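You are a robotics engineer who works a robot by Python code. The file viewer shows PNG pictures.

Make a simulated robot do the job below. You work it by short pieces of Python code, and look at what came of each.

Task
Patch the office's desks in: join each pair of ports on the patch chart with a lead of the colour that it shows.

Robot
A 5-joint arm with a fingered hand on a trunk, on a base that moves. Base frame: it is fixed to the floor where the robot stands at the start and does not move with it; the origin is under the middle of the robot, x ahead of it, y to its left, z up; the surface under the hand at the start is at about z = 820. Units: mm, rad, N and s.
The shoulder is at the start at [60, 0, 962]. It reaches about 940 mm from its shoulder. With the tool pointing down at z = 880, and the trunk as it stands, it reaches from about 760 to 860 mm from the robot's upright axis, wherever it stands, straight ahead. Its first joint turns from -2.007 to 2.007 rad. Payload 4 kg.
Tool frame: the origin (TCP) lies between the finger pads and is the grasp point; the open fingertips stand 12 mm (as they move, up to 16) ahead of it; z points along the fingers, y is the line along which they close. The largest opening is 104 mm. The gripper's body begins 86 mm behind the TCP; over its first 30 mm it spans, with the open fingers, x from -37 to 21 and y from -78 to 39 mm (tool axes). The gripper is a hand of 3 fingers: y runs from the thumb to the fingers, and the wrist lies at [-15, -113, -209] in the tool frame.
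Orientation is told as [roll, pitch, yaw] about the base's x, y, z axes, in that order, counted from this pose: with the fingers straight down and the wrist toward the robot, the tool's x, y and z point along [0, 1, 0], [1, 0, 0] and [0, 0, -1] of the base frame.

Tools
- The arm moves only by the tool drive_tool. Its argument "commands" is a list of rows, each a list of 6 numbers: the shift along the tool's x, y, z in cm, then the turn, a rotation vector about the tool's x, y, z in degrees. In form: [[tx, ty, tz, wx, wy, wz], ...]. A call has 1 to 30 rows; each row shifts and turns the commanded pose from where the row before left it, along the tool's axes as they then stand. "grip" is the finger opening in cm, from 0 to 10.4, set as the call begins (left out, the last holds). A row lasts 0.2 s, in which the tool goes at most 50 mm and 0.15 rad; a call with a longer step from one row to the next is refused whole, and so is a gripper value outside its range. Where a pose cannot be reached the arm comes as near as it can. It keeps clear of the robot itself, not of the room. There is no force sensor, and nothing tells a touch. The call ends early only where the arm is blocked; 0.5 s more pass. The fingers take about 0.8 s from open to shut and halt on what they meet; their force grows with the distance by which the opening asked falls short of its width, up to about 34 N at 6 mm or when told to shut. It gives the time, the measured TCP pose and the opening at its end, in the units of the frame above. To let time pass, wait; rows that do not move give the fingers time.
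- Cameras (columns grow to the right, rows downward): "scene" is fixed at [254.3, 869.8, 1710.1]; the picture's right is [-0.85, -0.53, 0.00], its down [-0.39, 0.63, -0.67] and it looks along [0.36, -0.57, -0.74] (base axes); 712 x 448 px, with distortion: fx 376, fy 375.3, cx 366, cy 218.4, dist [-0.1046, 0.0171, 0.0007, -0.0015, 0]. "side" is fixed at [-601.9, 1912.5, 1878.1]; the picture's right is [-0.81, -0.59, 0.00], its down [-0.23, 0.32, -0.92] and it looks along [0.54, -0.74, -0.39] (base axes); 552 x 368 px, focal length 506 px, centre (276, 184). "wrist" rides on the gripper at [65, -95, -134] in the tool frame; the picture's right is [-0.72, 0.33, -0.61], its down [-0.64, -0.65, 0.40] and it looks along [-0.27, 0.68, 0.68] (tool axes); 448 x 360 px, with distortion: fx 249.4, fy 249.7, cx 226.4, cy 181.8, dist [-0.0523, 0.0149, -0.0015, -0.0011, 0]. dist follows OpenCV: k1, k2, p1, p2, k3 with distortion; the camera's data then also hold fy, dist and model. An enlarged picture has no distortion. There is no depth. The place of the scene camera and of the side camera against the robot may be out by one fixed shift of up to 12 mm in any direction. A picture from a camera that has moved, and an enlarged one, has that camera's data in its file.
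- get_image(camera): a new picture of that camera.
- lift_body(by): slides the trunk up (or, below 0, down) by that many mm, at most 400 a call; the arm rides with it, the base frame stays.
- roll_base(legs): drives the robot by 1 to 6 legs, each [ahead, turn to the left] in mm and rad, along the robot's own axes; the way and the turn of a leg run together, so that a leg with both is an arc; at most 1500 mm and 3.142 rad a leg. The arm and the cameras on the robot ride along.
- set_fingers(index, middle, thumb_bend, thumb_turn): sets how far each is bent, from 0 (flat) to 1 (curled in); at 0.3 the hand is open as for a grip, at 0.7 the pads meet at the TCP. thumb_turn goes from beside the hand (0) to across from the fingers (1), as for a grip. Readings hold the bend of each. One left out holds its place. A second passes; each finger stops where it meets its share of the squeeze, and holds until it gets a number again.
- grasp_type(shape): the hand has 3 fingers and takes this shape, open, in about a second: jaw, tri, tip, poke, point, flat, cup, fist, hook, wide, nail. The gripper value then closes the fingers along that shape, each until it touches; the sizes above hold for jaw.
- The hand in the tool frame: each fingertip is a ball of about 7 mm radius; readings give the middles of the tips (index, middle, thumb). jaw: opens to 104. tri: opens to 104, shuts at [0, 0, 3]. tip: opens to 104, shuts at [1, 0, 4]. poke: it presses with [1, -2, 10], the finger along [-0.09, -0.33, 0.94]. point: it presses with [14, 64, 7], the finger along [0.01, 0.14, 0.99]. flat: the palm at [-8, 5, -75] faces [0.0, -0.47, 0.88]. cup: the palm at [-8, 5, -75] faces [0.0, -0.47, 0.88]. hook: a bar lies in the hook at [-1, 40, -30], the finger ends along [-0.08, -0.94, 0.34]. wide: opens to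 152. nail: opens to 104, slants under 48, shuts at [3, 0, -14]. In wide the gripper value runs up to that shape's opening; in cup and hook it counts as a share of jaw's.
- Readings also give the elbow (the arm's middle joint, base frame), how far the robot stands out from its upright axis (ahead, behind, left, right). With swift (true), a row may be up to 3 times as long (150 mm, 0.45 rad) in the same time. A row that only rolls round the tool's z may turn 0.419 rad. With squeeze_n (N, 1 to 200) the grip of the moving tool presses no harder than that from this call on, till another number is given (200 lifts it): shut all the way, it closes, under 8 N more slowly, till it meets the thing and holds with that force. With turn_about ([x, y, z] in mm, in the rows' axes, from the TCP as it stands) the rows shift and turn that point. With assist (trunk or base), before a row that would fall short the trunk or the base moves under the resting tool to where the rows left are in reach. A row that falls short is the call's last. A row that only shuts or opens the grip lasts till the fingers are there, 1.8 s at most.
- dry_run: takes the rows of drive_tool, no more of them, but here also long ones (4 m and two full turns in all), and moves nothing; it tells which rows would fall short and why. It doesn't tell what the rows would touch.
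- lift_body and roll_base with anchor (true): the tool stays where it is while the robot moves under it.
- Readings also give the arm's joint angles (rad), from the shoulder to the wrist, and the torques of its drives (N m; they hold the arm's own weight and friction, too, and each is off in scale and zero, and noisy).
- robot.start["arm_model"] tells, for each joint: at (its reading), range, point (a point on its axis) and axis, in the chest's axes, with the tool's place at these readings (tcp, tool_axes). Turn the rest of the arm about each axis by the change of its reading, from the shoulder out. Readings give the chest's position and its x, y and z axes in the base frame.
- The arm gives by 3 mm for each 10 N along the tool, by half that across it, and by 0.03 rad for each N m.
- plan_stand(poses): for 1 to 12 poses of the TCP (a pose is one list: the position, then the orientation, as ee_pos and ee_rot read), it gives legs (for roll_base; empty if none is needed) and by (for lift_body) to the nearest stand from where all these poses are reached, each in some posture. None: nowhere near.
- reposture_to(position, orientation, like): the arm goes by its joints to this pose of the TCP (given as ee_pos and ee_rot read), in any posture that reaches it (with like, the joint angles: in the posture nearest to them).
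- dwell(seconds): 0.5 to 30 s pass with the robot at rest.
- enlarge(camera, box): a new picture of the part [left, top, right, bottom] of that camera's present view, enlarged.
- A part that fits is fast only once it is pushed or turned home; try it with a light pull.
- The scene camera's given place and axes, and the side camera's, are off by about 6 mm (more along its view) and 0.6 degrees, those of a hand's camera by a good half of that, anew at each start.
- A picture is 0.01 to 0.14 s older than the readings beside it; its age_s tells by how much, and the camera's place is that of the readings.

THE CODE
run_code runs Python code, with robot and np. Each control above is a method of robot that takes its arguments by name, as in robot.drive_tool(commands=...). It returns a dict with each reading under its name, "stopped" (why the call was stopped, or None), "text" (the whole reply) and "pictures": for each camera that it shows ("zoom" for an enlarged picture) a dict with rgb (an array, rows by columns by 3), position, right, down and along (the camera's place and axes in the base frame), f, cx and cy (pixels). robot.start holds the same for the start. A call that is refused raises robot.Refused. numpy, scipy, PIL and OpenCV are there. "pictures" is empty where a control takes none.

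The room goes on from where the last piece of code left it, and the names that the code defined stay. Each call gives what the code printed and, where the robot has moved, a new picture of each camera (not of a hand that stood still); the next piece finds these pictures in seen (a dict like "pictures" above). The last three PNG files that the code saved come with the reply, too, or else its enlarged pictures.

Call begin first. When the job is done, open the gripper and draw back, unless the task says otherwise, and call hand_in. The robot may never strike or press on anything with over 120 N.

Request:
begin()

```text
The code runs in /workdir/runs/start0.
time_s: 0.0
ee_pos: [587.5, -331.3, 1203.2]
ee_rot: [0.008, 0.001, -0.596]
opening: 103.5
shape: jaw
bend: [0.3, 0.3, 0.3, 0.97]
fingertips: [[5.9, 58.2, 3.0], [-10.1, 58.4, 4.0], [0.3, -58.4, 2.0]]
joint angles: [0.585, 0.504, 0.0, 0.672, 0.0, 1.319, 0.012]
joint torques: [-0.08, -16.86, -0.46, -8.74, 0.19, -0.53, -0.08]
elbow: [223.6, -108.3, 1242.9]
trunk travel left (down, up): [-475.0, 515.0]
robot x, y, heading: [-3.4, -3.2, -0.0]
stands out: [651.0, 286.0, 326.0, 390.0]
chest position: [1.3, -0.5, 961.8]
chest axes: [[1.0, 0.0, 0.0], [0.0, 1.0, 0.0], [0.0, 0.0, 1.0]]
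at 0 s; pictures: scene, wrist, side
```

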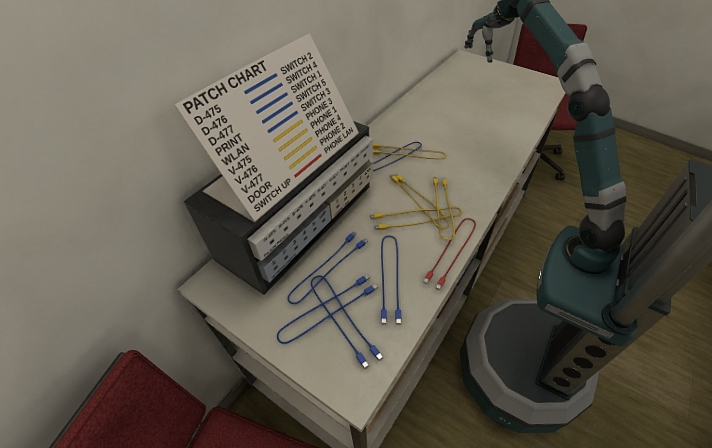

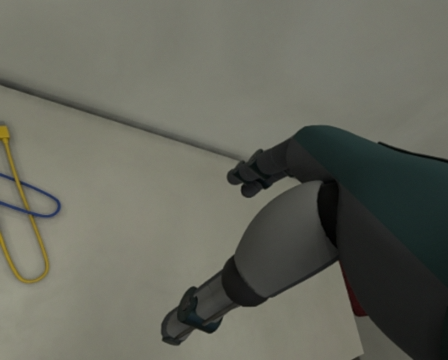

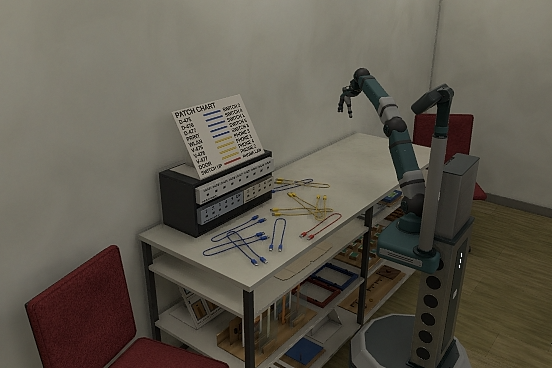

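```python
import json
print({k:v for k,v in robot.start.items() if k not in('pictures','text')})
print(robot.start['text'])
for k,v in robot.start['pictures'].items(): print(k,{a:b for a,b in v.items() if a!='rgb'})
r=robot.enlarge(camera='scene',box=[170,25,370,225]); print(r['text'], r['pictures']['zoom']['rgb'].shape)
r=robot.enlarge(camera='scene',box=[240,130,390,290])
r=robot.enlarge(camera='scene',box=[260,130,500,380])
```

```text
{'stopped': None, 'time_s': 0.0, 'ee_pos': [587.5, -331.3, 1203.2], 'ee_rot': [0.008, 0.001, -0.596], 'opening': 103.5, 'shape': 'jaw', 'bend': [0.3, 0.3, 0.3, 0.97], 'fingertips': [[5.9, 58.2, 3.0], [-10.1, 58.4, 4.0], [0.3, -58.4, 2.0]], 'joint angles': [0.585, 0.504, 0.0, 0.672, 0.0, 1.319, 0.012], 'joint torques': [-0.08, -16.86, -0.46, -8.74, 0.19, -0.53, -0.08], 'elbow': [223.6, -108.3, 1242.9], 'trunk travel left (down, up)': [-475.0, 515.0], 'robot x, y, heading': [-3.4, -3.2, -0.0], 'stands out': [651.0, 286.0, 326.0, 390.0], 'chest position': [1.3, -0.5, 961.8], 'chest axes': [[1.0, 0.0, 0.0], [0.0, 1.0, 0.0], [0.0, 0.0, 1.0]], 'arm_model': {'at': [0.58434, 0.50457, 0.0, 0.67143, 0.0, 1.31982, 0.01274], 'range': [[-1.95477, 1.95477], [-0.31416, 2.70526], [0.0, 0.0], [0.03491, 2.56563], [0.0, 0.0], [-2.00713, 2.00713], [-3.00197, 3.00197]], 'point': [[60.0, 0.0, -99.9], [60.0, 0.0, 0.1], [101.0, -27.1, 89.2], [224.1, -108.5, 279.1], [299.4, -158.4, 357.2], [485.1, -281.2, 450.0], [520.2, -304.4, 394.1]], 'axis': [[0.0, 0.0, -1.0], [0.5517, 0.834, 0.0], [0.0, 0.0, 0.0], [0.5517, 0.834, 0.0], [0.0, 0.0, 0.0], [0.5517, 0.834, 0.0], [0.502, -0.332, -0.7986]], 'slides': [False, False, False, False, False, False, False], 'tcp': [588.4, -330.9, 240.9], 'tool_axes': [[0.5601, 0.8284, 0.0076], [0.8284, -0.5601, 0.0], [0.0043, 0.0063, -1.0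]]}}
time_s: 0.0
ee_pos: [587.5, -331.3, 1203.2]
ee_rot: [0.008, 0.001, -0.596]
opening: 103.5
shape: jaw
bend: [0.3, 0.3, 0.3, 0.97]
fingertips: [[5.9, 58.2, 3.0], [-10.1, 58.4, 4.0], [0.3, -58.4, 2.0]]
joint angles: [0.585, 0.504, 0.0, 0.672, 0.0, 1.319, 0.012]
joint torques: [-0.08, -16.86, -0.46, -8.74, 0.19, -0.53, -0.08]
elbow: [223.6, -108.3, 1242.9]
trunk travel left (down, up): [-475.0, 515.0]
robot x, y, heading: [-3.4, -3.2, -0.0]
stands out: [651.0, 286.0, 326.0, 390.0]
chest position: [1.3, -0.5, 961.8]
chest axes: [[1.0, 0.0, 0.0], [0.0, 1.0, 0.0], [0.0, 0.0, 1.0]]
scene {'position': array([ 254.3,  869.8, 1710.1]), 'right': array([-0.848 , -0.5301,  0.    ]), 'down': array([-0.3917,  0.6266, -0.6737]), 'along': array([ 0.3571, -0.5713, -0.739 ]), 'f': 376.0, 'cx': 366.0, 'cy': 218.4, 'fy': 375.3, 'dist': array([-0.1046,  0.0171,  0.0007, -0.0015,  0.    ]), 'model': 'radial', 'age_s': 0.04}
wrist {'position': array([ 545.6, -224.8, 1335.9]), 'right': array([-0.135 , -0.782 ,  0.6085]), 'down': array([-0.8976, -0.1635, -0.4094]), 'along': array([ 0.4197, -0.6015, -0.6798]), 'f': 249.4, 'cx': 226.4, 'cy': 181.8, 'fy': 249.7, 'dist': array([-0.0523,  0.0149, -0.0015, -0.0011,  0.    ]), 'model': 'radial', 'age_s': 0.023}
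side {'position': array([-601.9, 1912.5, 1878.1]), 'right': array([-0.8096, -0.587 ,  0.    ]), 'down': array([-0.2313,  0.319 , -0.9191]), 'along': array([ 0.5395, -0.7441, -0.394 ]), 'f': 505.5, 'cx': 276.0, 'cy': 184.0, 'age_s': 0.037}
2.12 times; it has an f, cx and cy of its own (449, 712, 3)
at 0 s; pictures: 002_zoom.png, 003_zoom.png, 004_zoom.png
```

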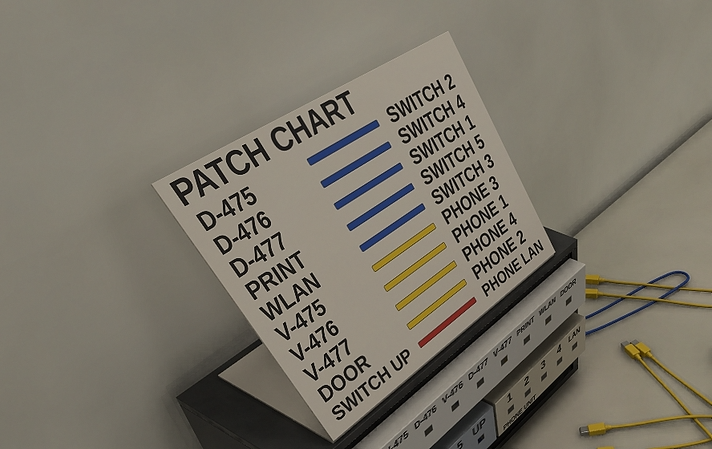

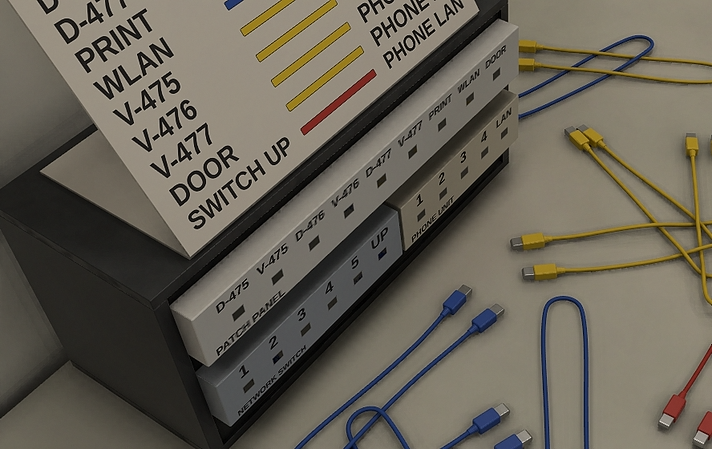

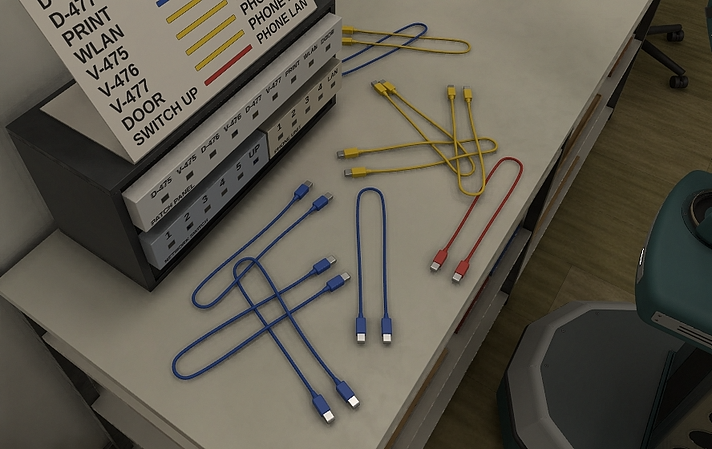

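```python
r=robot.enlarge(camera='scene',box=[245,215,325,285]); print(r['text'])
r=robot.enlarge(camera='scene',box=[340,290,440,375]); print(r['text'])
r=robot.enlarge(camera='side',box=[180,150,350,275]); print(r['text'])
```

```text
6.33 times; it has an f, cx and cy of its own
5.08 times; it has an f, cx and cy of its own
2.94 times; it has an f, cx and cy of its own
at 0 s; pictures: 005_zoom.png, 006_zoom.png, 007_zoom.png
```

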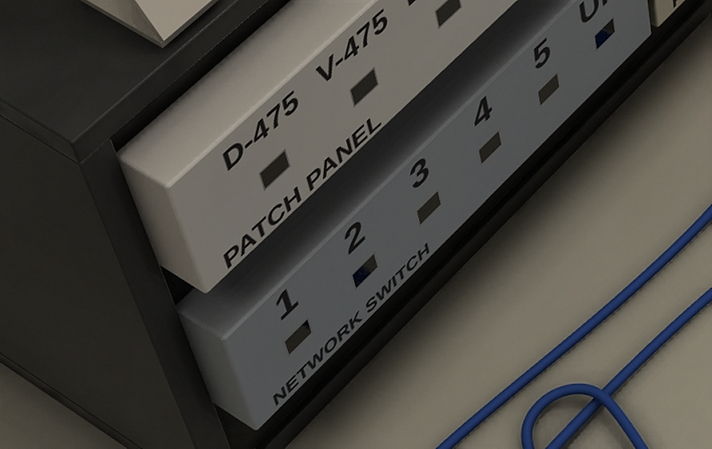

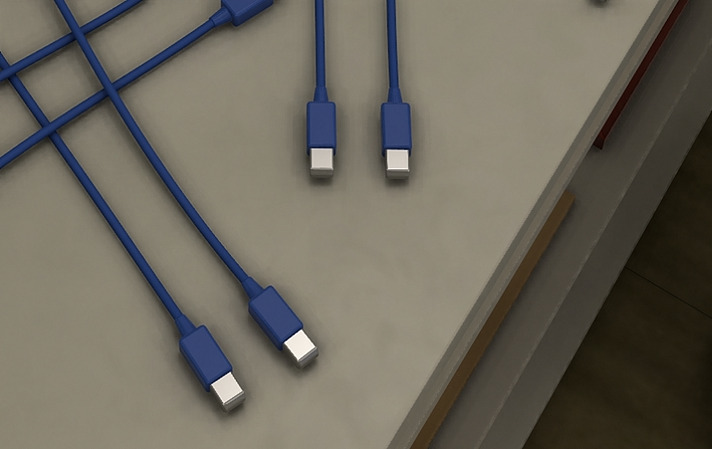

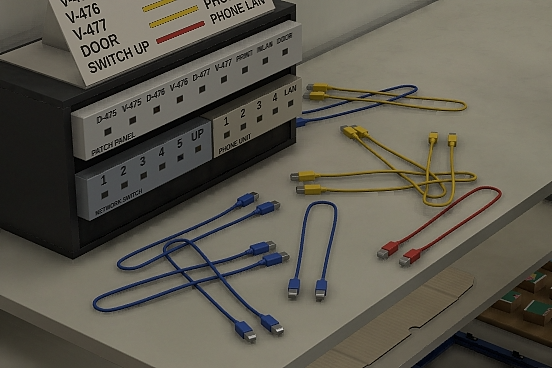

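```python
import time, os, cv2
print(os.getcwd(), os.listdir('.'))
from PIL import Image, ImageDraw
from scipy.spatial.transform import Rotation as Rot
from scipy.optimize import least_squares
np.set_printoptions(precision=2,suppress=True,linewidth=160)
def camK(p):
    return np.array([[p['f'],0,p['cx']],[0,p.get('fy',p['f']),p['cy']],[0,0,1.]]), np.array(p.get('dist',np.zeros(5)),float)
def camR(p): return np.array([p['right'],p['down'],p['along']],float).T
def ray(p,uv):
    K,d=camK(p)
    n=cv2.undistortPointsIter(np.array(uv,float).reshape(-1,1,2),K,d,None,None,(3,50,1e-9)).reshape(-1,2)
    v=np.c_[n,np.ones(len(n))]@camR(p).T
    v/=np.linalg.norm(v,axis=1)[:,None]
    return v[0] if np.ndim(uv)==1 else v
def proj(p,X):
    K,d=camK(p)
    Xc=(np.array(X,float).reshape(-1,3)-p['position'])@camR(p)
    u=cv2.projectPoints(Xc,np.zeros(3),np.zeros(3),K,d)[0].reshape(-1,2)
    return u[0] if np.ndim(X)==1 else u
def onz(p,uv,z):
    v=ray(p,uv); o=np.array(p['position'])
    if v.ndim==1: return o+v*(z-o[2])/v[2]
    return o+v*((z-o[2])/v[:,2])[:,None]
def tri(obs):
    A=np.zeros((3,3));b=np.zeros(3)
    for p,uv in obs:
        v=ray(p,uv);M=np.eye(3)-np.outer(v,v);A+=M;b+=M@p['position']
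    X=np.linalg.solve(A,b)
    return X,[float(np.linalg.norm(np.cross(X-p['position'],ray(p,uv)))) for p,uv in obs]
def zoom(cam,box): return robot.enlarge(camera=cam,box=[int(b) for b in box])['pictures']['zoom']
zs=zoom('scene',[240,130,390,290]); zd=zoom('side',[180,150,350,275]); zt=zoom('scene',[260,130,500,380])
print({a:b for a,b in zs.items() if a!='rgb'})
for n,a,b in [('D475',(238,314),(108,131)),('DOOR',(496,74),(285,52)),('S1',(248,386),(104,195)),('UP',(382,254),(197,149)),('P1',(420,217),(227,134)),('LAN',(504,133),(291,104))]:
    print(n,tri([(zs,a),(zd,b)]))
for n,a,b in [('b',(328,415),(250,337)),('b',(353,401),(278,331)),('b',(361,337),(292,295)),('b',(387,337),(319,297)),('r',(435,267),(382,255))]:
    print(n,tri([(zt,a),(zd,b)]))
sc=robot.start['pictures']['scene']
print(onz(sc,[(179,289),(360,430),(561,78),(460,49),(265,294)],820))
```

```text
/workdir/runs/start0 ['now.json', '.link', '.new', '.mark', '.shown', 'printed.txt', 'pics']
{'position': array([ 254.3,  869.8, 1710.1]), 'right': array([-0.85, -0.53,  0.  ]), 'down': array([-0.39,  0.63, -0.67]), 'along': array([ 0.36, -0.57, -0.74]), 'f': 1036.4, 'cx': 499.2, 'cy': 248.4, 'age_s': 0.04}
D475 (array([ 756.72,  512.33, 1000.84]), [7.555448677311403, 7.555448677311334])
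DOOR (array([ 740.47,  112.7 , 1002.26]), [7.743292737004073, 7.743292737004399])
S1 (array([759.57, 523.78, 902.71]), [8.549751071408428, 8.549751071408767])
UP (array([750.3 , 324.63, 904.8 ]), [9.052902154885981, 9.052902154886231])
P1 (array([743.04, 262.39, 909.62]), [7.4573879095830975, 7.457387909583357])
LAN (array([740.64,  96.15, 904.79]), [8.200635850927261, 8.200635850927364])
b (array([443.71, 587.27, 814.87]), [8.662814062506019, 8.662814062506033])
b (array([424.44, 552.08, 813.71]), [8.23865116846574, 8.238651168466014])
b (array([464.15, 464.64, 813.86]), [9.752446336050129, 9.752446336050001])
b (array([431.94, 444.28, 812.68]), [10.294750990755169, 10.294750990755084])
r (array([423.13, 300.04, 818.03]), [9.756993036044497, 9.756993036044486])
[[  986.31   686.28   820.  ]
 [  366.34   714.23   820.  ]
 [  346.75 -1203.63   820.  ]
 [  924.87 -1221.64   820.  ]
 [  769.87   565.1    820.  ]]
at 0 s; pictures: 008_zoom.png, 009_zoom.png, 010_zoom.png
```

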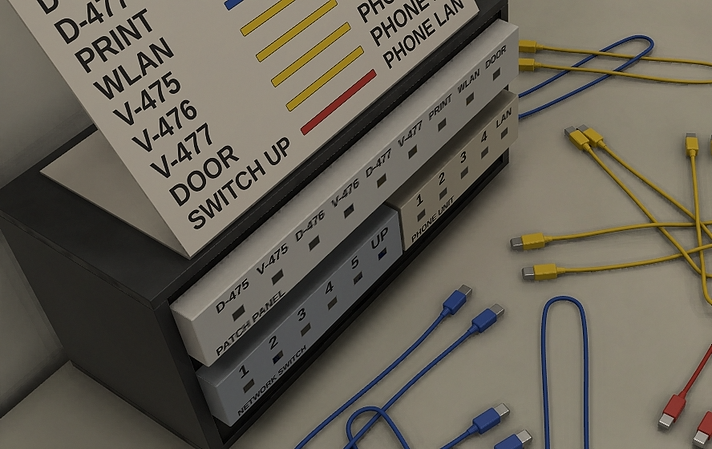

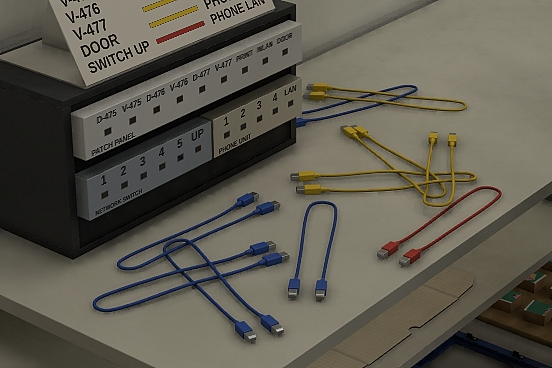

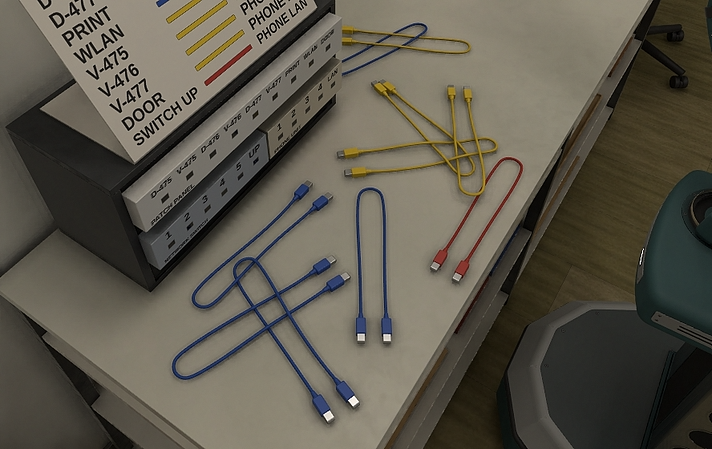

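```python
lib=r'''
import time,datetime,os,cv2,json,pickle
import numpy as np
from PIL import Image, ImageDraw
from scipy.spatial.transform import Rotation as Rot
from scipy.optimize import least_squares
R0=np.array([[0,1,0],[1,0,0],[0,0,-1.]]).T
def Rx(a): return Rot.from_rotvec([a,0,0]).as_matrix()
def Ry(a): return Rot.from_rotvec([0,a,0]).as_matrix()
def Rz(a): return Rot.from_rotvec([0,0,a]).as_matrix()
def rv(R): return Rot.from_matrix(R).as_rotvec()
def Rv(v): return Rot.from_rotvec(v).as_matrix()
def e2R(e): return Rot.from_euler('xyz',e).as_matrix()@R0
def R2e(R): return Rot.from_matrix(R@R0.T).as_euler('xyz')
AM=robot.start['arm_model']
_q0=np.array(AM['at']);_P=np.array(AM['point']);_A=np.array(AM['axis'])
_Rt=Rot.from_matrix(np.array(AM['tool_axes']).T).as_matrix();_pt=np.array(AM['tcp'])
JI=[0,1,3,5,6]
QLO=np.array(AM['range'])[JI,0];QHI=np.array(AM['range'])[JI,1]
def _rod(a,t):
    K=np.array([[0,-a[2],a[1]],[a[2],0,-a[0]],[-a[1],a[0],0]])
    return np.eye(3)+np.sin(t)*K+(1-np.cos(t))*K@K
def fk_chest(q5,allp=False):
    R=np.eye(3);t=np.zeros(3);pts=[]
    for k,j in enumerate(JI):
        pts.append(R@_P[j]+t)
        a=_A[j]/np.linalg.norm(_A[j]);Rj=_rod(a,q5[k]-_q0[j])
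        t=R@(_P[j]-Rj@_P[j])+t;R=R@Rj
    if allp: return R@_pt+t,R@_Rt,pts
    return R@_pt+t,R@_Rt
def fk(q5,chest):
    p,R=fk_chest(q5);C=Rz(chest[3])
    return C@p+chest[:3],C@R
S={}
def upd(r):
    if 'ee_pos' in r:
        S['r']=r;S['p']=np.array(r['ee_pos'],float);S['R']=e2R(r['ee_rot'])
        S['q']=np.array(r['joint angles'])[JI]
        ax=np.array(r['chest axes'])
        S['chest']=np.r_[r['chest position'],np.arctan2(ax[0][1],ax[0][0])]
    return r
'''
open('lib1.py','w').write(lib);exec(lib)
upd(robot.start)
print(fk(S['q'],S['chest']),S['p'],S['R'])
ims=[]
for sh in ['jaw','tri','tip','nail']:
    r=robot.grasp_type(shape=sh);print(sh,r['opening'],r['bend'],r['fingertips'])
    for g in [4.5,3,1.8,0]:
        r=upd(robot.drive_tool(commands=[[0]*6],grip=g));print('  ',g,r['opening'],r['bend'],r['fingertips'],r['ee_pos'],r['ee_rot'],r['time_s'],list(r['pictures']))
        if g==1.8:
            w=robot.get_image(camera='wrist')['pictures']['wrist']['rgb']
            z=zoom('scene',[450,0,540,70])['rgb'];z2=zoom('side',[320,65,385,125])['rgb']
            ims.append(np.hstack([w,cv2.resize(z[:,100:600],(400,360)),cv2.resize(z2[:,90:460],(360,360))]))
Image.fromarray(np.vstack(ims[:2])).save('a.png');Image.fromarray(np.vstack(ims[2:])).save('b.png')
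print(r['text'])
```

```text
(array([ 589.47, -331.77, 1202.9 ]), array([[ 0.56,  0.83,  0.  ],
       [ 0.83, -0.56,  0.01],
       [ 0.01,  0.  , -1.  ]])) [ 587.5 -331.3 1203.2] [[ 0.56  0.83  0.  ]
 [ 0.83 -0.56  0.01]
 [ 0.01 -0.   -1.  ]]
jaw 103.5 [0.3, 0.3, 0.3, 0.97] [[5.9, 58.2, 3.0], [-10.1, 58.4, 4.0], [0.3, -58.4, 2.0]]
   4.5 43.0 [0.53, 0.53, 0.54, 1.0] [[6.4, 29.6, 3.4], [-10.9, 29.1, 3.9], [0.2, -28.5, 2.2]] [587.5, -331.4, 1203.2] [0.008, 0.001, -0.596] 2.6 []
   3 27.1 [0.62, 0.6, 0.6, 1.0] [[5.9, 19.0, 2.4], [-11.6, 20.6, 3.9], [-0.3, -16.6, 1.8]] [587.5, -331.4, 1203.2] [0.008, 0.001, -0.596] 3.7 []
   1.8 15.9 [0.64, 0.64, 0.64, 1.0] [[6.3, 14.7, 3.8], [-11.6, 15.8, 4.0], [-0.1, -15.3, 3.2]] [587.6, -331.3, 1203.2] [0.008, 0.001, -0.596] 5.0 []
   0 0.0 [0.7, 0.72, 0.72, 1.0] [[2.9, 4.7, 4.1], [-10.2, 0.5, 2.1], [-0.7, -3.0, 0.5]] [587.5, -331.3, 1203.2] [0.008, 0.001, -0.596] 6.3 []
tri 97.2 [0.34, 0.33, 0.33, 1.0] [[8.6, 52.8, 4.4], [-9.3, 55.3, 5.3], [1.0, -52.7, 3.9]]
   4.5 43.6 [0.54, 0.53, 0.53, 1.0] [[9.3, 27.4, 4.9], [-9.0, 29.1, 3.8], [-0.2, -29.7, 3.1]] [587.5, -331.3, 1203.2] [0.008, 0.001, -0.596] 9.1 []
   3 29.4 [0.59, 0.6, 0.59, 1.0] [[8.3, 20.8, 3.7], [-8.7, 20.5, 3.5], [-0.1, -17.7, 1.7]] [587.5, -331.3, 1203.2] [0.008, 0.001, -0.596] 10.2 []
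   1.8 18.8 [0.68, 0.67, 0.64, 1.0] [[7.6, 12.1, 3.5], [-8.7, 13.0, 1.4], [1.0, -8.7, -0.2]] [587.5, -331.4, 1203.2] [0.008, 0.001, -0.596] 11.1 []
   0 0.0 [0.71, 0.71, 0.7, 1.0] [[9.3, 2.9, 3.2], [-7.8, 1.4, 3.9], [-0.7, -3.8, 2.6]] [587.5, -331.3, 1203.2] [0.008, 0.001, -0.596] 12.2 []
tip 94.9 [0.33, 0.92, 0.34, 0.99] [[0.8, 54.1, 4.7], [-8.9, -4.9, -46.3], [-0.8, -55.5, 2.5]]
   4.5 45.0 [0.53, 0.93, 0.52, 1.0] [[-0.1, 29.8, 3.1], [-8.7, -4.3, -46.8], [0.6, -29.1, 1.2]] [587.5, -331.3, 1203.2] [0.008, 0.001, -0.596] 15.0 []
   3 28.0 [0.59, 0.93, 0.6, 1.0] [[1.3, 21.1, 4.0], [-8.7, -4.3, -46.8], [0.0, -21.5, 3.5]] [587.5, -331.3, 1203.2] [0.008, 0.001, -0.596] 16.2 []
   1.8 16.5 [0.62, 0.93, 0.64, 1.0] [[0.1, 15.8, 4.2], [-9.2, -4.3, -47.9], [-0.1, -15.8, 3.1]] [587.5, -331.3, 1203.2] [0.008, 0.001, -0.596] 17.1 []
   0 0.0 [0.7, 0.94, 0.7, 1.0] [[1.6, 1.4, 4.5], [-8.3, -4.2, -48.8], [-0.5, -6.5, 3.1]] [587.5, -331.3, 1203.2] [0.008, 0.001, -0.596] 18.4 []
nail 97.4 [0.32, 0.93, 0.33, 0.98] [[0.4, 56.5, 2.2], [-9.4, -4.0, -47.9], [-0.6, -54.9, 3.4]]
   4.5 44.9 [0.62, 0.93, 0.4, 1.0] [[1.0, 29.5, -14.5], [-9.1, -4.4, -47.1], [-0.2, -29.6, -15.1]] [587.5, -331.3, 1203.2] [0.008, 0.001, -0.596] 21.1 []
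   3 28.2 [0.72, 0.94, 0.5, 1.0] [[2.2, 18.4, -14.6], [-8.6, -4.0, -47.7], [2.6, -22.2, -15.7]] [587.5, -331.3, 1203.2] [0.008, 0.001, -0.596] 22.4 []
   1.8 16.7 [0.75, 0.94, 0.5, 1.0] [[4.2, 12.0, -16.3], [-8.6, -4.0, -47.7], [3.3, -13.7, -16.8]] [587.5, -331.3, 1203.2] [0.008, 0.001, -0.596] 23.4 []
   0 0.0 [0.76, 0.93, 0.52, 1.0] [[3.7, 5.0, -13.1], [-9.4, -4.1, -47.0], [3.0, -6.8, -15.0]] [587.5, -331.4, 1203.2] [0.008, 0.001, -0.596] 24.7 []
time_s: 24.7
ee_pos: [587.5, -331.4, 1203.2]
ee_rot: [0.008, 0.001, -0.596]
opening: 0.0
shape: nail
bend: [0.76, 0.93, 0.52, 1.0]
fingertips: [[3.7, 5.0, -13.1], [-9.4, -4.1, -47.0], [3.0, -6.8, -15.0]]
joint angles: [0.585, 0.504, 0.0, 0.672, 0.0, 1.319, 0.012]
joint torques: [-0.31, -16.82, -0.44, -8.82, 0.23, -0.56, -0.08]
elbow: [223.6, -108.3, 1242.9]
joints allow a turn about the tool's z of: [0.0, 0.0]
trunk travel left (down, up): [-475.0, 515.0]
robot x, y, heading: [-3.4, -3.2, -0.0]
stands out: [635.0, 286.0, 326.0, 373.0]
chest position: [1.3, -0.5, 961.8]
chest axes: [[1.0, 0.0, 0.0], [0.0, 1.0, 0.0], [0.0, 0.0, 1.0]]
at 25 s; pictures: scene, wrist, side, a.png, b.png
```

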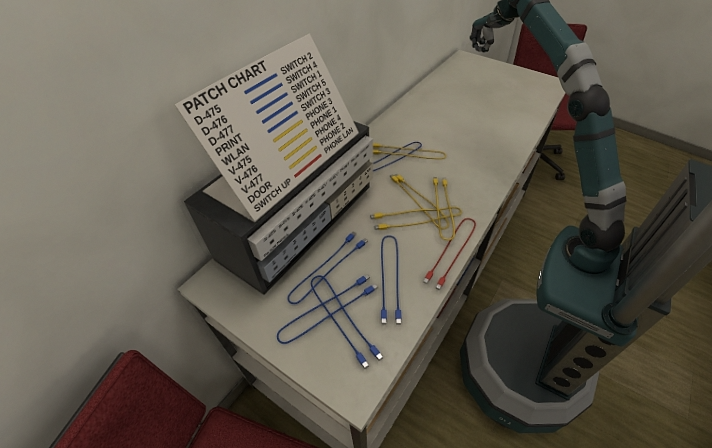

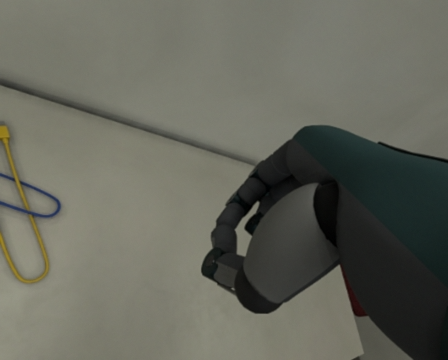

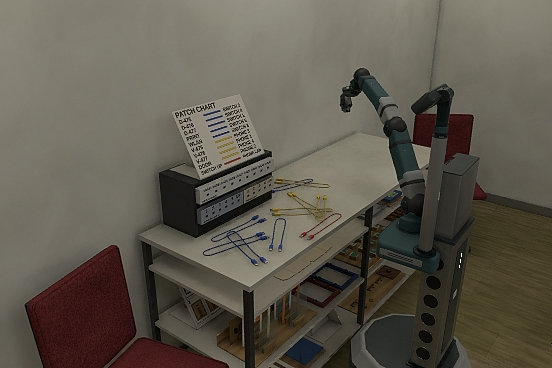

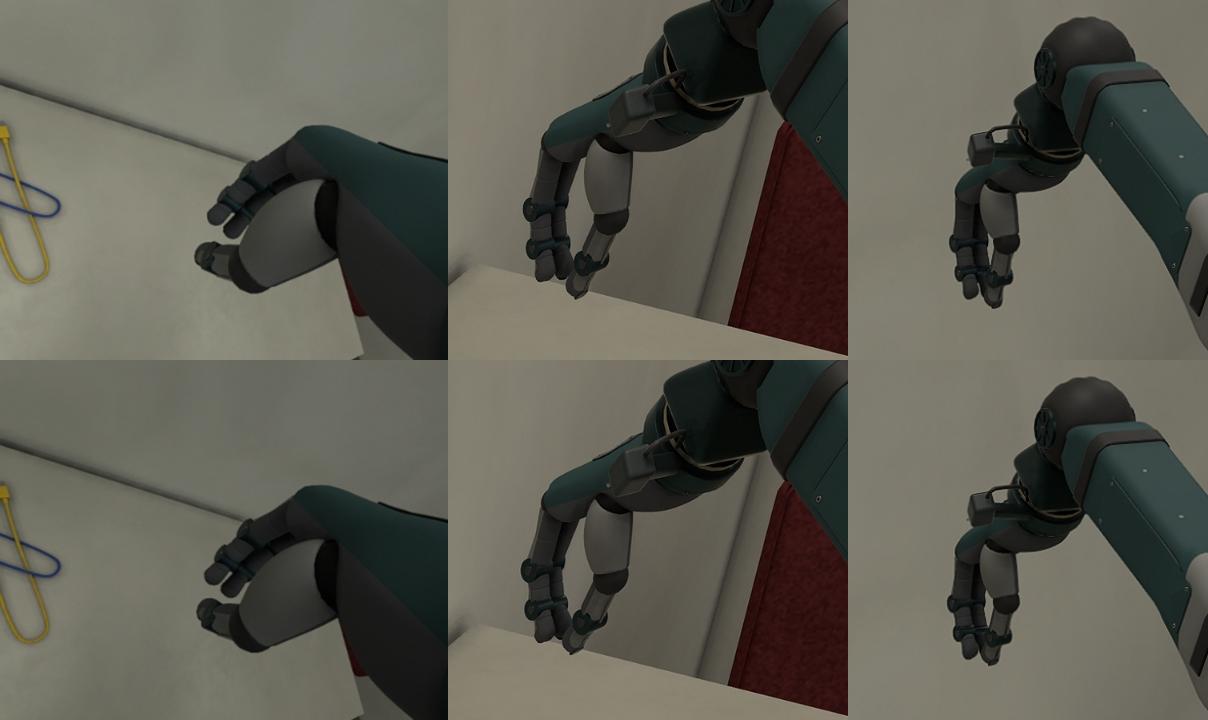

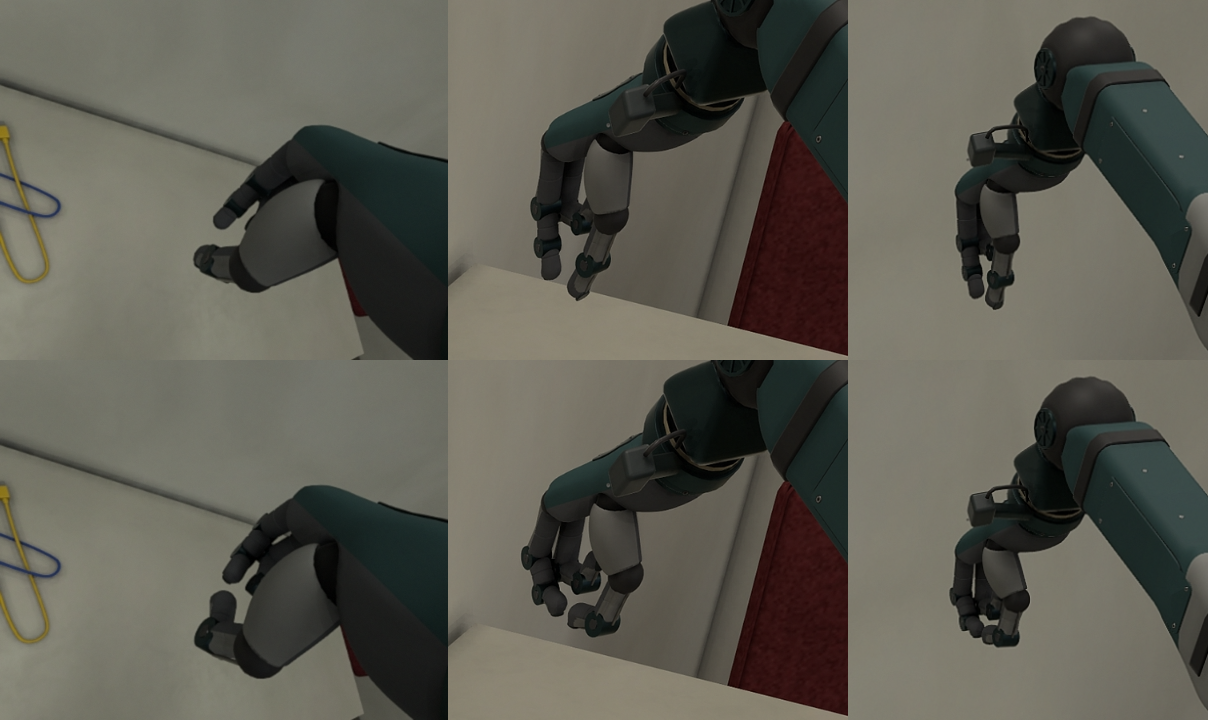

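```python
lib=r'''
LOG=[]
AX_T=_Rt.T@(_A[6]/np.linalg.norm(_A[6]))
CAM_T=np.array([65,-95,-134.])
def ik(p,R,chest,q0,W=None,wp=1.0,pt=None):
    # position of tool point pt exact, orientation weighted by W (3x3, base frame, mm per rad)
    if W is None: W=np.eye(3)*30
    pt=np.zeros(3) if pt is None else pt
    def f(q):
        a,B=fk(q,chest);return np.r_[wp*(a+B@pt-p),W@rv(B@R.T)]
    s=least_squares(f,np.clip(q0,QLO+.011,QHI-.011),bounds=(QLO+.01,QHI-.01))
    a,B=fk(s.x,chest)
    return s.x,a+B@pt-p,rv(B@R.T)
def rows_of(poses):
    rows=[]
    for (p0,A),(p1,B) in zip(poses[:-1],poses[1:]):
        rows.append([float(v) for v in np.r_[A.T@(p1-p0)/10,np.degrees(rv(A.T@B))]])
    return rows
def logit():
    LOG.append((S['q'].copy(),S['chest'].copy(),S['p'].copy(),S['R'].copy()))
def run_rows(rows,**kw):
    r=None
    for i in range(0,len(rows),30):
        r=upd(robot.drive_tool(commands=rows[i:i+30],**kw))
        if r['stopped'] or 'short' in r['text']:
            print('STOP',r['stopped'],[l for l in r['text'].split('\n') if 'short' in l or 'row' in l]);break
    logit();return r
def jpath(q0,q1,chest,step=30,rstep=0.11):
    n=1
    while True:
        qs=[q0+(q1-q0)*k/n for k in range(n+1)];P=[fk(q,chest) for q in qs]
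        m=max(max(np.linalg.norm(b[0]-a[0])/step,np.linalg.norm(rv(a[1].T@b[1]))/rstep) for a,b in zip(P[:-1],P[1:]))
        if m<=1: return qs,P
        n=max(n+1,int(n*m))
def movej(q1,step=30,rstep=0.11,**kw):
    qs,P=jpath(S['q'],np.array(q1,float),S['chest'],step,rstep)
    return run_rows(rows_of(P),**kw)
def lift_to(z,**kw):
    while abs(z-S['chest'][2])>2:
        d=float(np.clip(z-S['chest'][2],-400,400));r=upd(robot.lift_body(by=d,**kw))
        if r['stopped'] or abs(d)<400: break
    logit()
def pic(cam='wrist'): return robot.get_image(camera=cam)['pictures'][cam]
def st():
    print('p',S['p'],'e',np.round(R2e(S['R']),3).tolist(),'q',np.round(S['q'],3).tolist(),'chest',np.round(S['chest'],3).tolist(),'open',S['r']['opening'],'t',S['r']['time_s'])
def Rdown(yaw):
    # roll axis straight down; yaw = heading of the horizontal part of tool y
    return Rz(yaw)@Ry(np.arctan2(AX_T[1],AX_T[2]))@R0
'''
open('lib2.py','w').write(lib);exec(lib)
print(AX_T,Rdown(0)@AX_T)
upd(robot.grasp_type(shape='tip'))
lift_to(1150);st()
q,ep,er=ik(np.array([480,150,1120.]),Rdown(0),S['chest'],S['q']);print(q,ep,er,fk(q,S['chest']))
qs,P=jpath(S['q'],q,S['chest']);print(np.array([p for p,_ in P]))
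```

```text
[0.  0.6 0.8] [ 0.  0. -1.]
p [ 589.1 -331.  1389.5] e [0.008, 0.001, -0.596] q [0.585, 0.503, 0.679, 1.316, 0.012] chest [-1.0, 0.2, 1150.7, 0.0] open 93.3 t 28.4
[-0.29  0.3   1.68  1.16  0.29] [ 0. -0.  0.] [0. 0. 0.] (array([ 480.,  150., 1120.]), array([[-0. ,  0.8, -0.6],
       [ 1. ,  0. ,  0. ],
       [ 0. , -0.6, -0.8]]))
[[ 587.26 -331.13 1389.77]
 [ 598.43 -307.09 1376.28]
 [ 608.01 -282.42 1362.71]
 [ 615.96 -257.24 1349.11]
 [ 622.25 -231.65 1335.48]
 [ 626.83 -205.78 1321.86]
 [ 629.7  -179.74 1308.24]
 [ 630.85 -153.66 1294.67]
 [ 630.26 -127.66 1281.16]
 [ 627.95 -101.86 1267.73]
 [ 623.93  -76.38 1254.39]
 [ 618.22  -51.35 1241.18]
 [ 610.87  -26.87 1228.1 ]
 [ 601.9    -3.08 1215.19]
 [ 591.38   19.91 1202.46]
 [ 579.36   42.01 1189.92]
 [ 565.9    63.09 1177.61]
 [ 551.09   83.06 1165.53]
 [ 535.    101.82 1153.72]
 [ 517.72  119.29 1142.18]
 [ 499.36  135.37 1130.93]
 [ 480.    150.   1120.  ]]
at 29 s; pictures: scene, wrist, side
```

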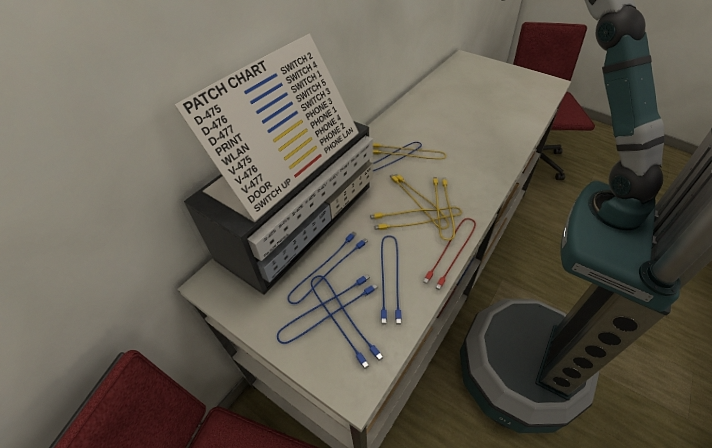

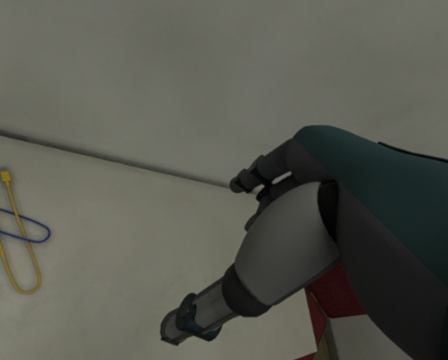

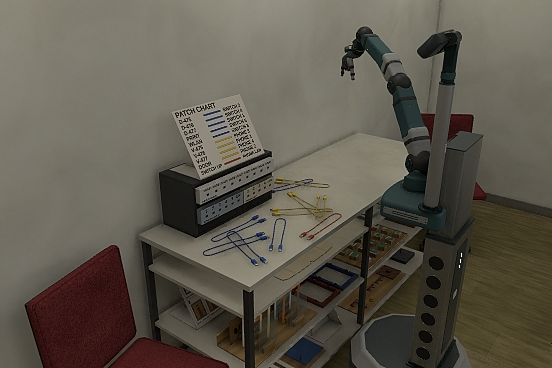

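```python
t0=time.time()
r=movej(q);st();print(r['text'],time.time()-t0)
t0=time.time();w=pic();z=zoom('wrist',[0,0,224,180]);print(time.time()-t0,{a:b for a,b in z.items() if a!='rgb'},z['rgb'].shape)
```

```text
p [ 483.6  151.5 1120.6] e [0.002, 0.642, -0.005] q [-0.288, 0.3, 1.681, 1.155, 0.291] chest [1.7, -0.2, 1150.4, 0.0] open 93.3 t 35.2
time_s: 35.2
ee_pos: [483.6, 151.5, 1120.6]
ee_rot: [0.002, 0.642, -0.005]
opening: 93.3
shape: tip
bend: [0.32, 0.93, 0.35, 0.97]
fingertips: [[0.7, 56.2, 3.1], [-7.9, -4.0, -46.8], [-0.1, -60.2, 1.2]]
joint angles: [-0.288, 0.3, 0.0, 1.681, 0.0, 1.155, 0.291]
joint torques: [-0.63, -14.18, -0.45, -8.69, 0.2, 0.14, -0.1]
elbow: [190.5, 39.3, 1463.6]
joints allow a turn about the tool's z of: [0.0, 0.0]
trunk travel left (down, up): [-663.0, 327.0]
robot x, y, heading: [-3.4, -3.2, -0.0]
stands out: [569.0, 286.0, 326.0, 326.0]
chest position: [1.7, -0.2, 1150.4]
chest axes: [[1.0, 0.0, -0.0003], [0.0, 1.0, -0.0001], [0.0003, 0.0001, 1.0]] 4.901360750198364
1.236738681793213 {'position': array([ 485.6,  215.4, 1284.1]), 'right': array([ 0.63, -0.72,  0.3 ]), 'down': array([-0.77, -0.64,  0.07]), 'along': array([ 0.14, -0.27, -0.95]), 'f': 477.6, 'cx': 451.6, 'cy': 361.3, 'age_s': 0.028} (358, 448, 3)
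at 36 s; pictures: scene, wrist, side, 049_zoom.png
```

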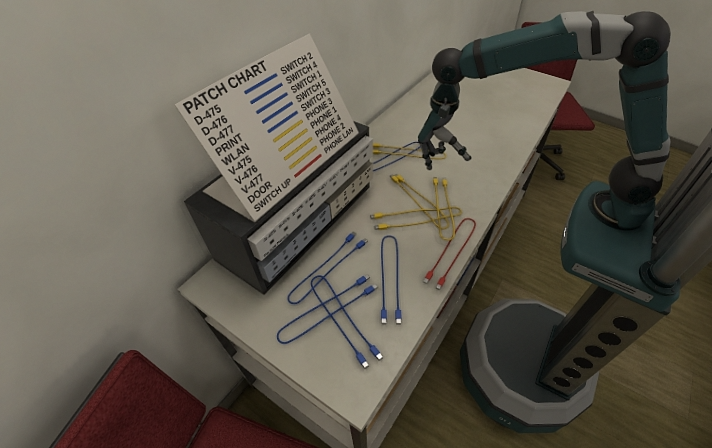

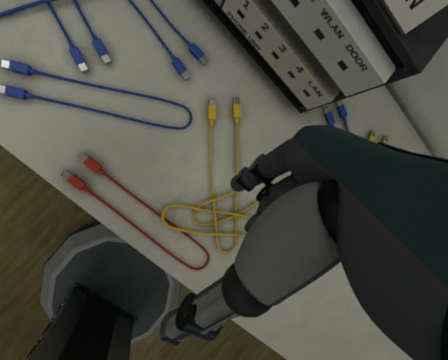

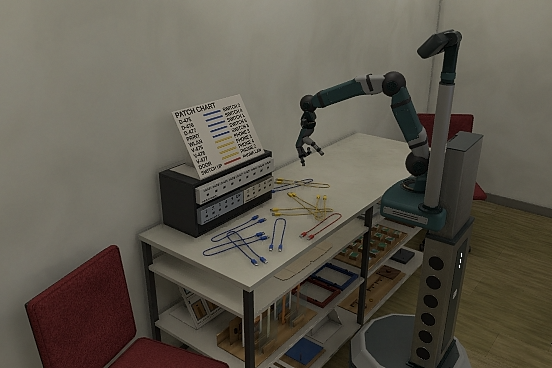

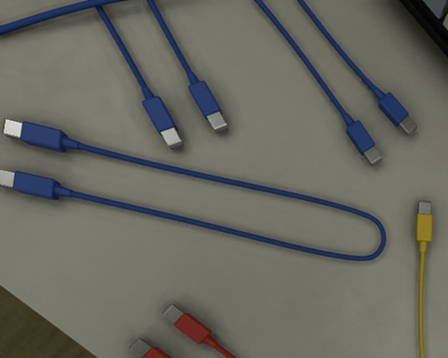

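```python
lib=r'''
HANDPTS=np.array([[0,0,12],[0,65,8],[0,-68,8],[25,60,-80],[-28,60,-80],[-37,-78,-100],[21,-78,-100],[-37,39,-100],[85,-110,-134],[85,-75,-134],[65,-95,-115],[65,-95,-160],[-15,-113,-209]],float)
def handpts(p,R): return HANDPTS@R.T+p
def safe(P,zmin=850,xmax=715):
    for p,R in P:
        H=handpts(p,R)
        if H[:,2].min()<zmin: return False
        m=(H[:,1]>0)&(H[:,1]<630)
        if m.any() and H[m,0].max()>xmax: return False
        if H[:,0].max()>900: return False
    return True
def q_cam(cpos,pitch,q7,chest=None):
    # camera at cpos, roll axis pitched (from vertical up) by pitch, roll joint q7
    chest=S['chest'] if chest is None else chest
    def mk(x): return np.array([x[0],x[1],x[2],pitch-x[1]-x[2],q7])
    def f(x):
        a,B=fk(mk(x),chest);return a+B@CAM_T-cpos
    s=least_squares(f,[0,0.6,1.3],bounds=(QLO[:3]+.01,QHI[:3]-.01))
    q=mk(s.x);ok=np.linalg.norm(s.fun)<1 and (q>QLO).all() and (q<QHI).all()
    return q,ok
def shot(box=None):
    p=pic() if box is None else zoom('wrist',box)
    p=dict(p);p['tp']=S['p'].copy();p['tR']=S['R'].copy();return p
def sheet(ims,name,cols=3):
    h=max(i.shape[0] for i in ims);w=max(i.shape[1] for i in ims)
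    rows=(len(ims)+cols-1)//cols;o=np.zeros((rows*h,min(cols,len(ims))*w,3),np.uint8)
    for k,i in enumerate(ims): o[k//cols*h:k//cols*h+i.shape[0],k%cols*w:k%cols*w+i.shape[1]]=i
    Image.fromarray(o).save(name)
'''
open('lib3.py','w').write(lib);exec(lib)
views=[]
for c,pt,q7 in [((440,100,1080),2.0,0.0),((440,250,1080),2.0,-0.8),((420,330,1060),1.9,0.8),((450,60,1000),1.8,1.6),((450,220,1150),2.3,2.4),((430,400,1100),2.1,-1.6)]:
    q,ok=q_cam(np.array(c,float),pt,q7);qs,P=jpath(S['q'],q,S['chest'])
    print(q,ok,safe(P))
    if ok and safe(P):
        movej(q,step=40,rstep=.14);views.append(shot());st()
sheet([v['rgb'] for v in views],'a.png')
```

```text
[-0.05  0.38  2.37 -0.75  0.  ] True True
p [ 587.8   42.  1006.6] e [-0.003, -0.497, 0.055] q [-0.052, 0.379, 2.374, -0.752, -0.002] chest [1.4, -0.2, 1150.4, 0.0] open 93.7 t 40.1
[-0.51  0.44  2.06 -0.5  -0.8 ] True True
p [ 610.9  287.7 1049.2] e [-0.741, -0.257, 1.14] q [-0.506, 0.443, 2.054, -0.496, -0.803] chest [1.4, -0.3, 1150.4, 0.0] open 93.7 t 42.5
[-0.58  0.74  2.08 -0.93  0.8 ] True True
p [555.9 374.4 959.4] e [0.804, -0.336, -0.066] q [-0.588, 0.742, 2.087, -0.929, 0.803] chest [1.5, -0.1, 1150.4, 0.0] open 93.7 t 45.6
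[-0.08  1.03  2.23 -1.46  1.6 ] True True
p [592.4  80.5 900.6] e [1.402, 0.159, -0.857] q [-0.084, 1.021, 2.239, -1.459, 1.599] chest [1.5, -0.1, 1150.4, 0.0] open 93.7 t 48.1
[-0.6   0.39  2.34 -0.43  2.4 ] True True
p [ 500.4  314.1 1007.1] e [1.191, 0.996, -0.871] q [-0.597, 0.4, 2.335, -0.436, 2.4] chest [1.2, -0.1, 1150.4, 0.0] open 93.7 t 50.7
[-0.89  0.62  1.66 -0.17 -1.6 ] True True
p [ 540.3  532.3 1075.1] e [-1.151, 0.331, 1.891] q [-0.887, 0.611, 1.662, -0.173, -1.604] chest [1.5, -0.1, 1150.4, 0.0] open 93.7 t 58.3
at 59 s; pictures: scene, wrist, side, a.png
```

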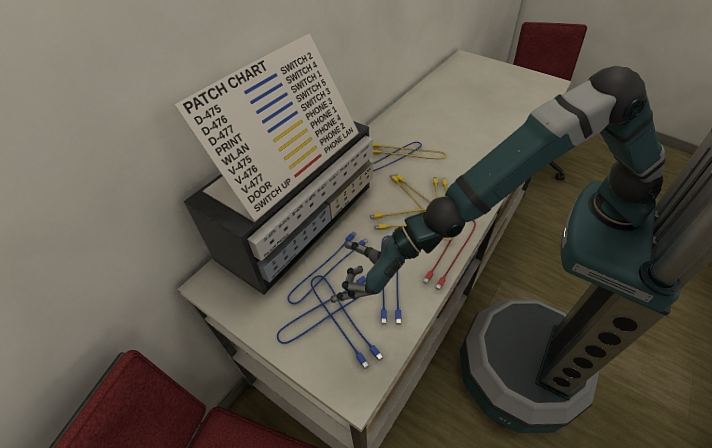

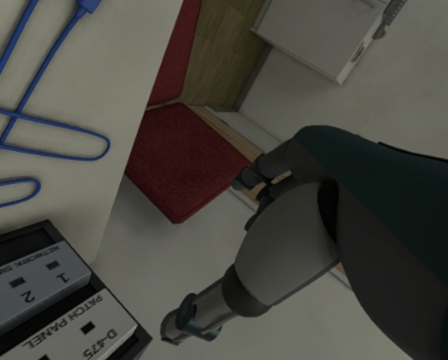

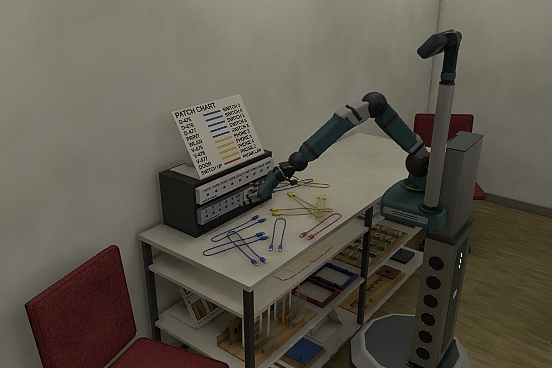

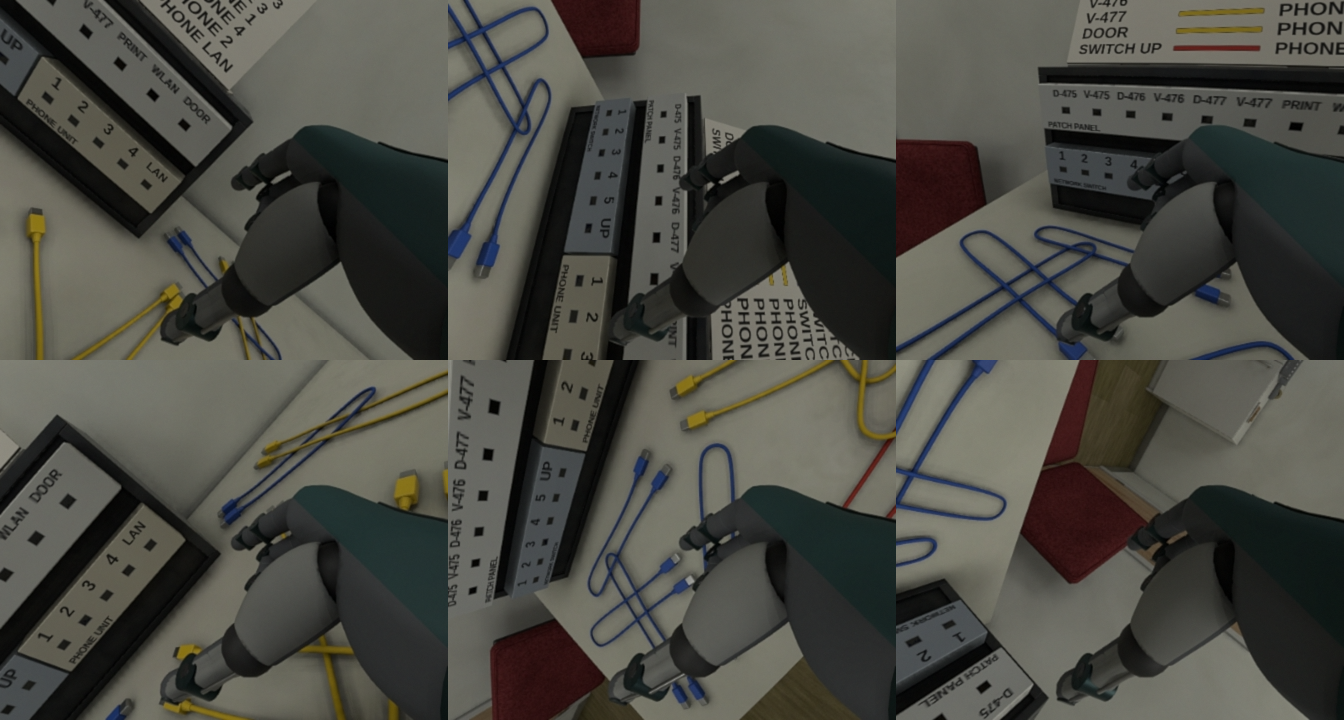

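```python
for v in views:
    print(v['tR'].T@(v['position']-v['tp']), np.degrees(rv(v['tR'].T@camR(v))))
UP=['D475','V475','D476','V476','D477','V477','PRINT','WLAN','DOOR'];LO=['S1','S2','S3','S4','S5','UP','P1','P2','P3','P4','LAN']
cl=[{'V477':(86,33),'PRINT':(120,64),'WLAN':(153,95),'DOOR':(185,125),'UP':(3,59),'P1':(48,99),'P2':(73,121),'P3':(98,142),'P4':(123,164),'LAN':(146,184)},
{'S1':(159,112),'S2':(156,132),'S3':(153,153),'S4':(149,176),'S5':(145,201),'UP':(140,228),'P1':(131,280),'P2':(125,316),'D475':(215,114),'V475':(214,140),'D476':(212,169),'V476':(210,201),'D477':(208,237)},
{'D475':(170,110),'V475':(201,112),'D476':(234,114),'V476':(271,117),'D477':(312,119),'V477':(354,122),'PRINT':(400,126),'S1':(167,170),'S2':(189,173),'S3':(212,176)},
{'DOOR':(68,141),'WLAN':(36,178),'LAN':(150,185),'P4':(129,210),'P3':(107,235),'P2':(85,260),'P1':(63,285),'UP':(23,330)},
{'V477':(47,47),'D477':(40,95),'V476':(35,136),'D476':(31,172),'V475':(27,203),'D475':(24,231),'P2':(135,32),'P1':(127,66),'UP':(114,112),'S5':(109,138),'S4':(104,161),'S3':(99,183),'S2':(95,202),'S1':(90,219)},
{'S1':(55,265),'S2':(17,283),'D475':(87,326)}]
def dark_centre(rgb,uv,r=9,up=6):
    g=cv2.cvtColor(rgb,cv2.COLOR_RGB2GRAY).astype(np.float32)
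    pa=cv2.getRectSubPix(g,(2*r+1,2*r+1),(float(uv[0]),float(uv[1])))
    pa=cv2.resize(pa,None,fx=up,fy=up,interpolation=cv2.INTER_CUBIC)
    c=pa.shape[0]//2;lo=pa[c-up:c+up,c-up:c+up].mean();hi=np.percentile(pa,70)
    n,lab,stt,cen=cv2.connectedComponentsWithStats((pa<(lo+hi)/2).astype(np.uint8))
    k=lab[c,c]
    if k==0 or stt[k,0]==0 or stt[k,1]==0 or stt[k,0]+stt[k,2]==pa.shape[0] or stt[k,1]+stt[k,3]==pa.shape[0]: return None
    return np.array(uv)+(cen[k]+.5)/up-.5-r
obs=[]
for i,(v,c) in enumerate(zip(views,cl)):
    for n,uv in c.items():
        u=dark_centre(v['rgb'],uv)
        if u is not None: obs.append((i,n,u))
print(len(obs))
def corr(p,x):
    p=dict(p);Rc=camR(p);p['position']=p['position']+Rc@x[:3];Rc=Rc@Rv(x[3:6]/1000)
    p['right'],p['down'],p['along']=Rc.T;return p
names=UP+LO
X0=np.array([tri([(views[i],u) for i,m,u in obs if m==n])[0] if sum(m==n for _,m,_ in obs)>1 else [750,300,950] for n in names])
def res(x):
    X=x[6:].reshape(-1,3);V=[corr(v,x[:6]) for v in views]
    return np.r_[np.concatenate([proj(V[i],X[names.index(n)])-u for i,n,u in obs]),x[:3]/3*.2,x[3:6]/6*.2,(X-X0).ravel()*1e-4]
s=least_squares(res,np.r_[np.zeros(6),X0.ravel()],loss='soft_l1',f_scale=.3)
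print(s.x[:6],np.sqrt(np.mean(s.fun[:2*len(obs)]**2)))
for n,X in zip(names,s.x[6:].reshape(-1,3)): print(n,X,sum(m==n for _,m,_ in obs))
```

```text
[  65.    -95.22 -133.64] [-39.01  47.88 134.49]
[  65.31  -94.51 -134.06] [-38.94  48.03 134.39]
[  64.19  -95.96 -134.65] [-38.87  48.11 134.16]
[  64.13  -94.29 -134.73] [-38.97  47.96 134.37]
[  64.65  -95.32 -133.74] [-38.88  47.78 134.42]
[  64.46  -93.64 -133.7 ] [-38.74  47.98 134.44]
53
[ 2.59 -2.93  4.91  0.19 -6.99  4.62] 0.2545372182965198
D475 [ 762.73  516.31 1010.08] 4
V475 [ 761.63  466.85 1010.05] 3
D476 [ 758.91  416.43 1010.29] 3
V476 [ 756.94  366.49 1010.23] 3
D477 [ 754.63  316.44 1010.28] 3
V477 [ 752.11  266.4  1010.44] 2
PRINT [ 752.02  215.6  1009.42] 2
WLAN [ 749.22  165.69 1008.93] 2
DOOR [ 747.63  115.84 1008.86] 2
S1 [764.12 529.91 915.04] 3
S2 [759.19 488.11 915.94] 3
S3 [760.76 449.69 915.03] 3
S4 [761.32 410.96 913.72] 2
S5 [759.8  370.74 913.55] 2
UP [757.58 330.33 913.94] 2
P1 [755.16 262.81 913.53] 4
P2 [753.55 222.61 913.53] 4
P3 [750.44 181.91 913.96] 2
P4 [749.32 142.04 913.77] 2
LAN [747.76 102.04 913.72] 2
at 59 s; pictures: none, as the robot has not moved
```

```python
HE=s.x[:6].copy();PORT={n:X for n,X in zip(names,s.x[6:].reshape(-1,3))}
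def zat(X,half=37,**kw):
    w=pic();u=proj(corr(w,HE),X);h=half*.8
    return shot([max(0,u[0]-half),max(0,u[1]-h),min(448,u[0]+half),min(360,u[1]+h)])
ims=[];cu=[]
for c,pt,q7 in [((500,150,1000),1.75,0.8),((480,230,1010),2.0,0.8)]:
    q,ok=q_cam(np.array(c,float),pt,q7);qs,P=jpath(S['q'],q,S['chest'])
    print(q,ok,safe(P))
    if ok and safe(P):
        movej(q,step=40,rstep=.14);views.append(shot());st();ims.append(views[-1]['rgb'])
        for X in ([PORT['V477'],PORT['P1']] if c[1]==150 else [PORT['S4'],[545,215,826]]):
            try: z=zat(np.array(X,float));cu.append(z);ims.append(z['rgb'])
            except Exception as e: print(e)
sheet(ims,'a.png')
```

```text
[-0.16  0.93  2.07 -1.25  0.8 ] True False
[-0.34  0.85  2.08 -0.93  0.8 ] True True
p [612.1 233.8 893.5] e [0.741, -0.253, -0.295] q [-0.34, 0.857, 2.077, -0.932, 0.805] chest [1.4, -0.0, 1150.4, 0.0] open 93.7 t 65.1
369 is not a number from 0 to 360
at 66 s; pictures: scene, wrist, side, a.png
```

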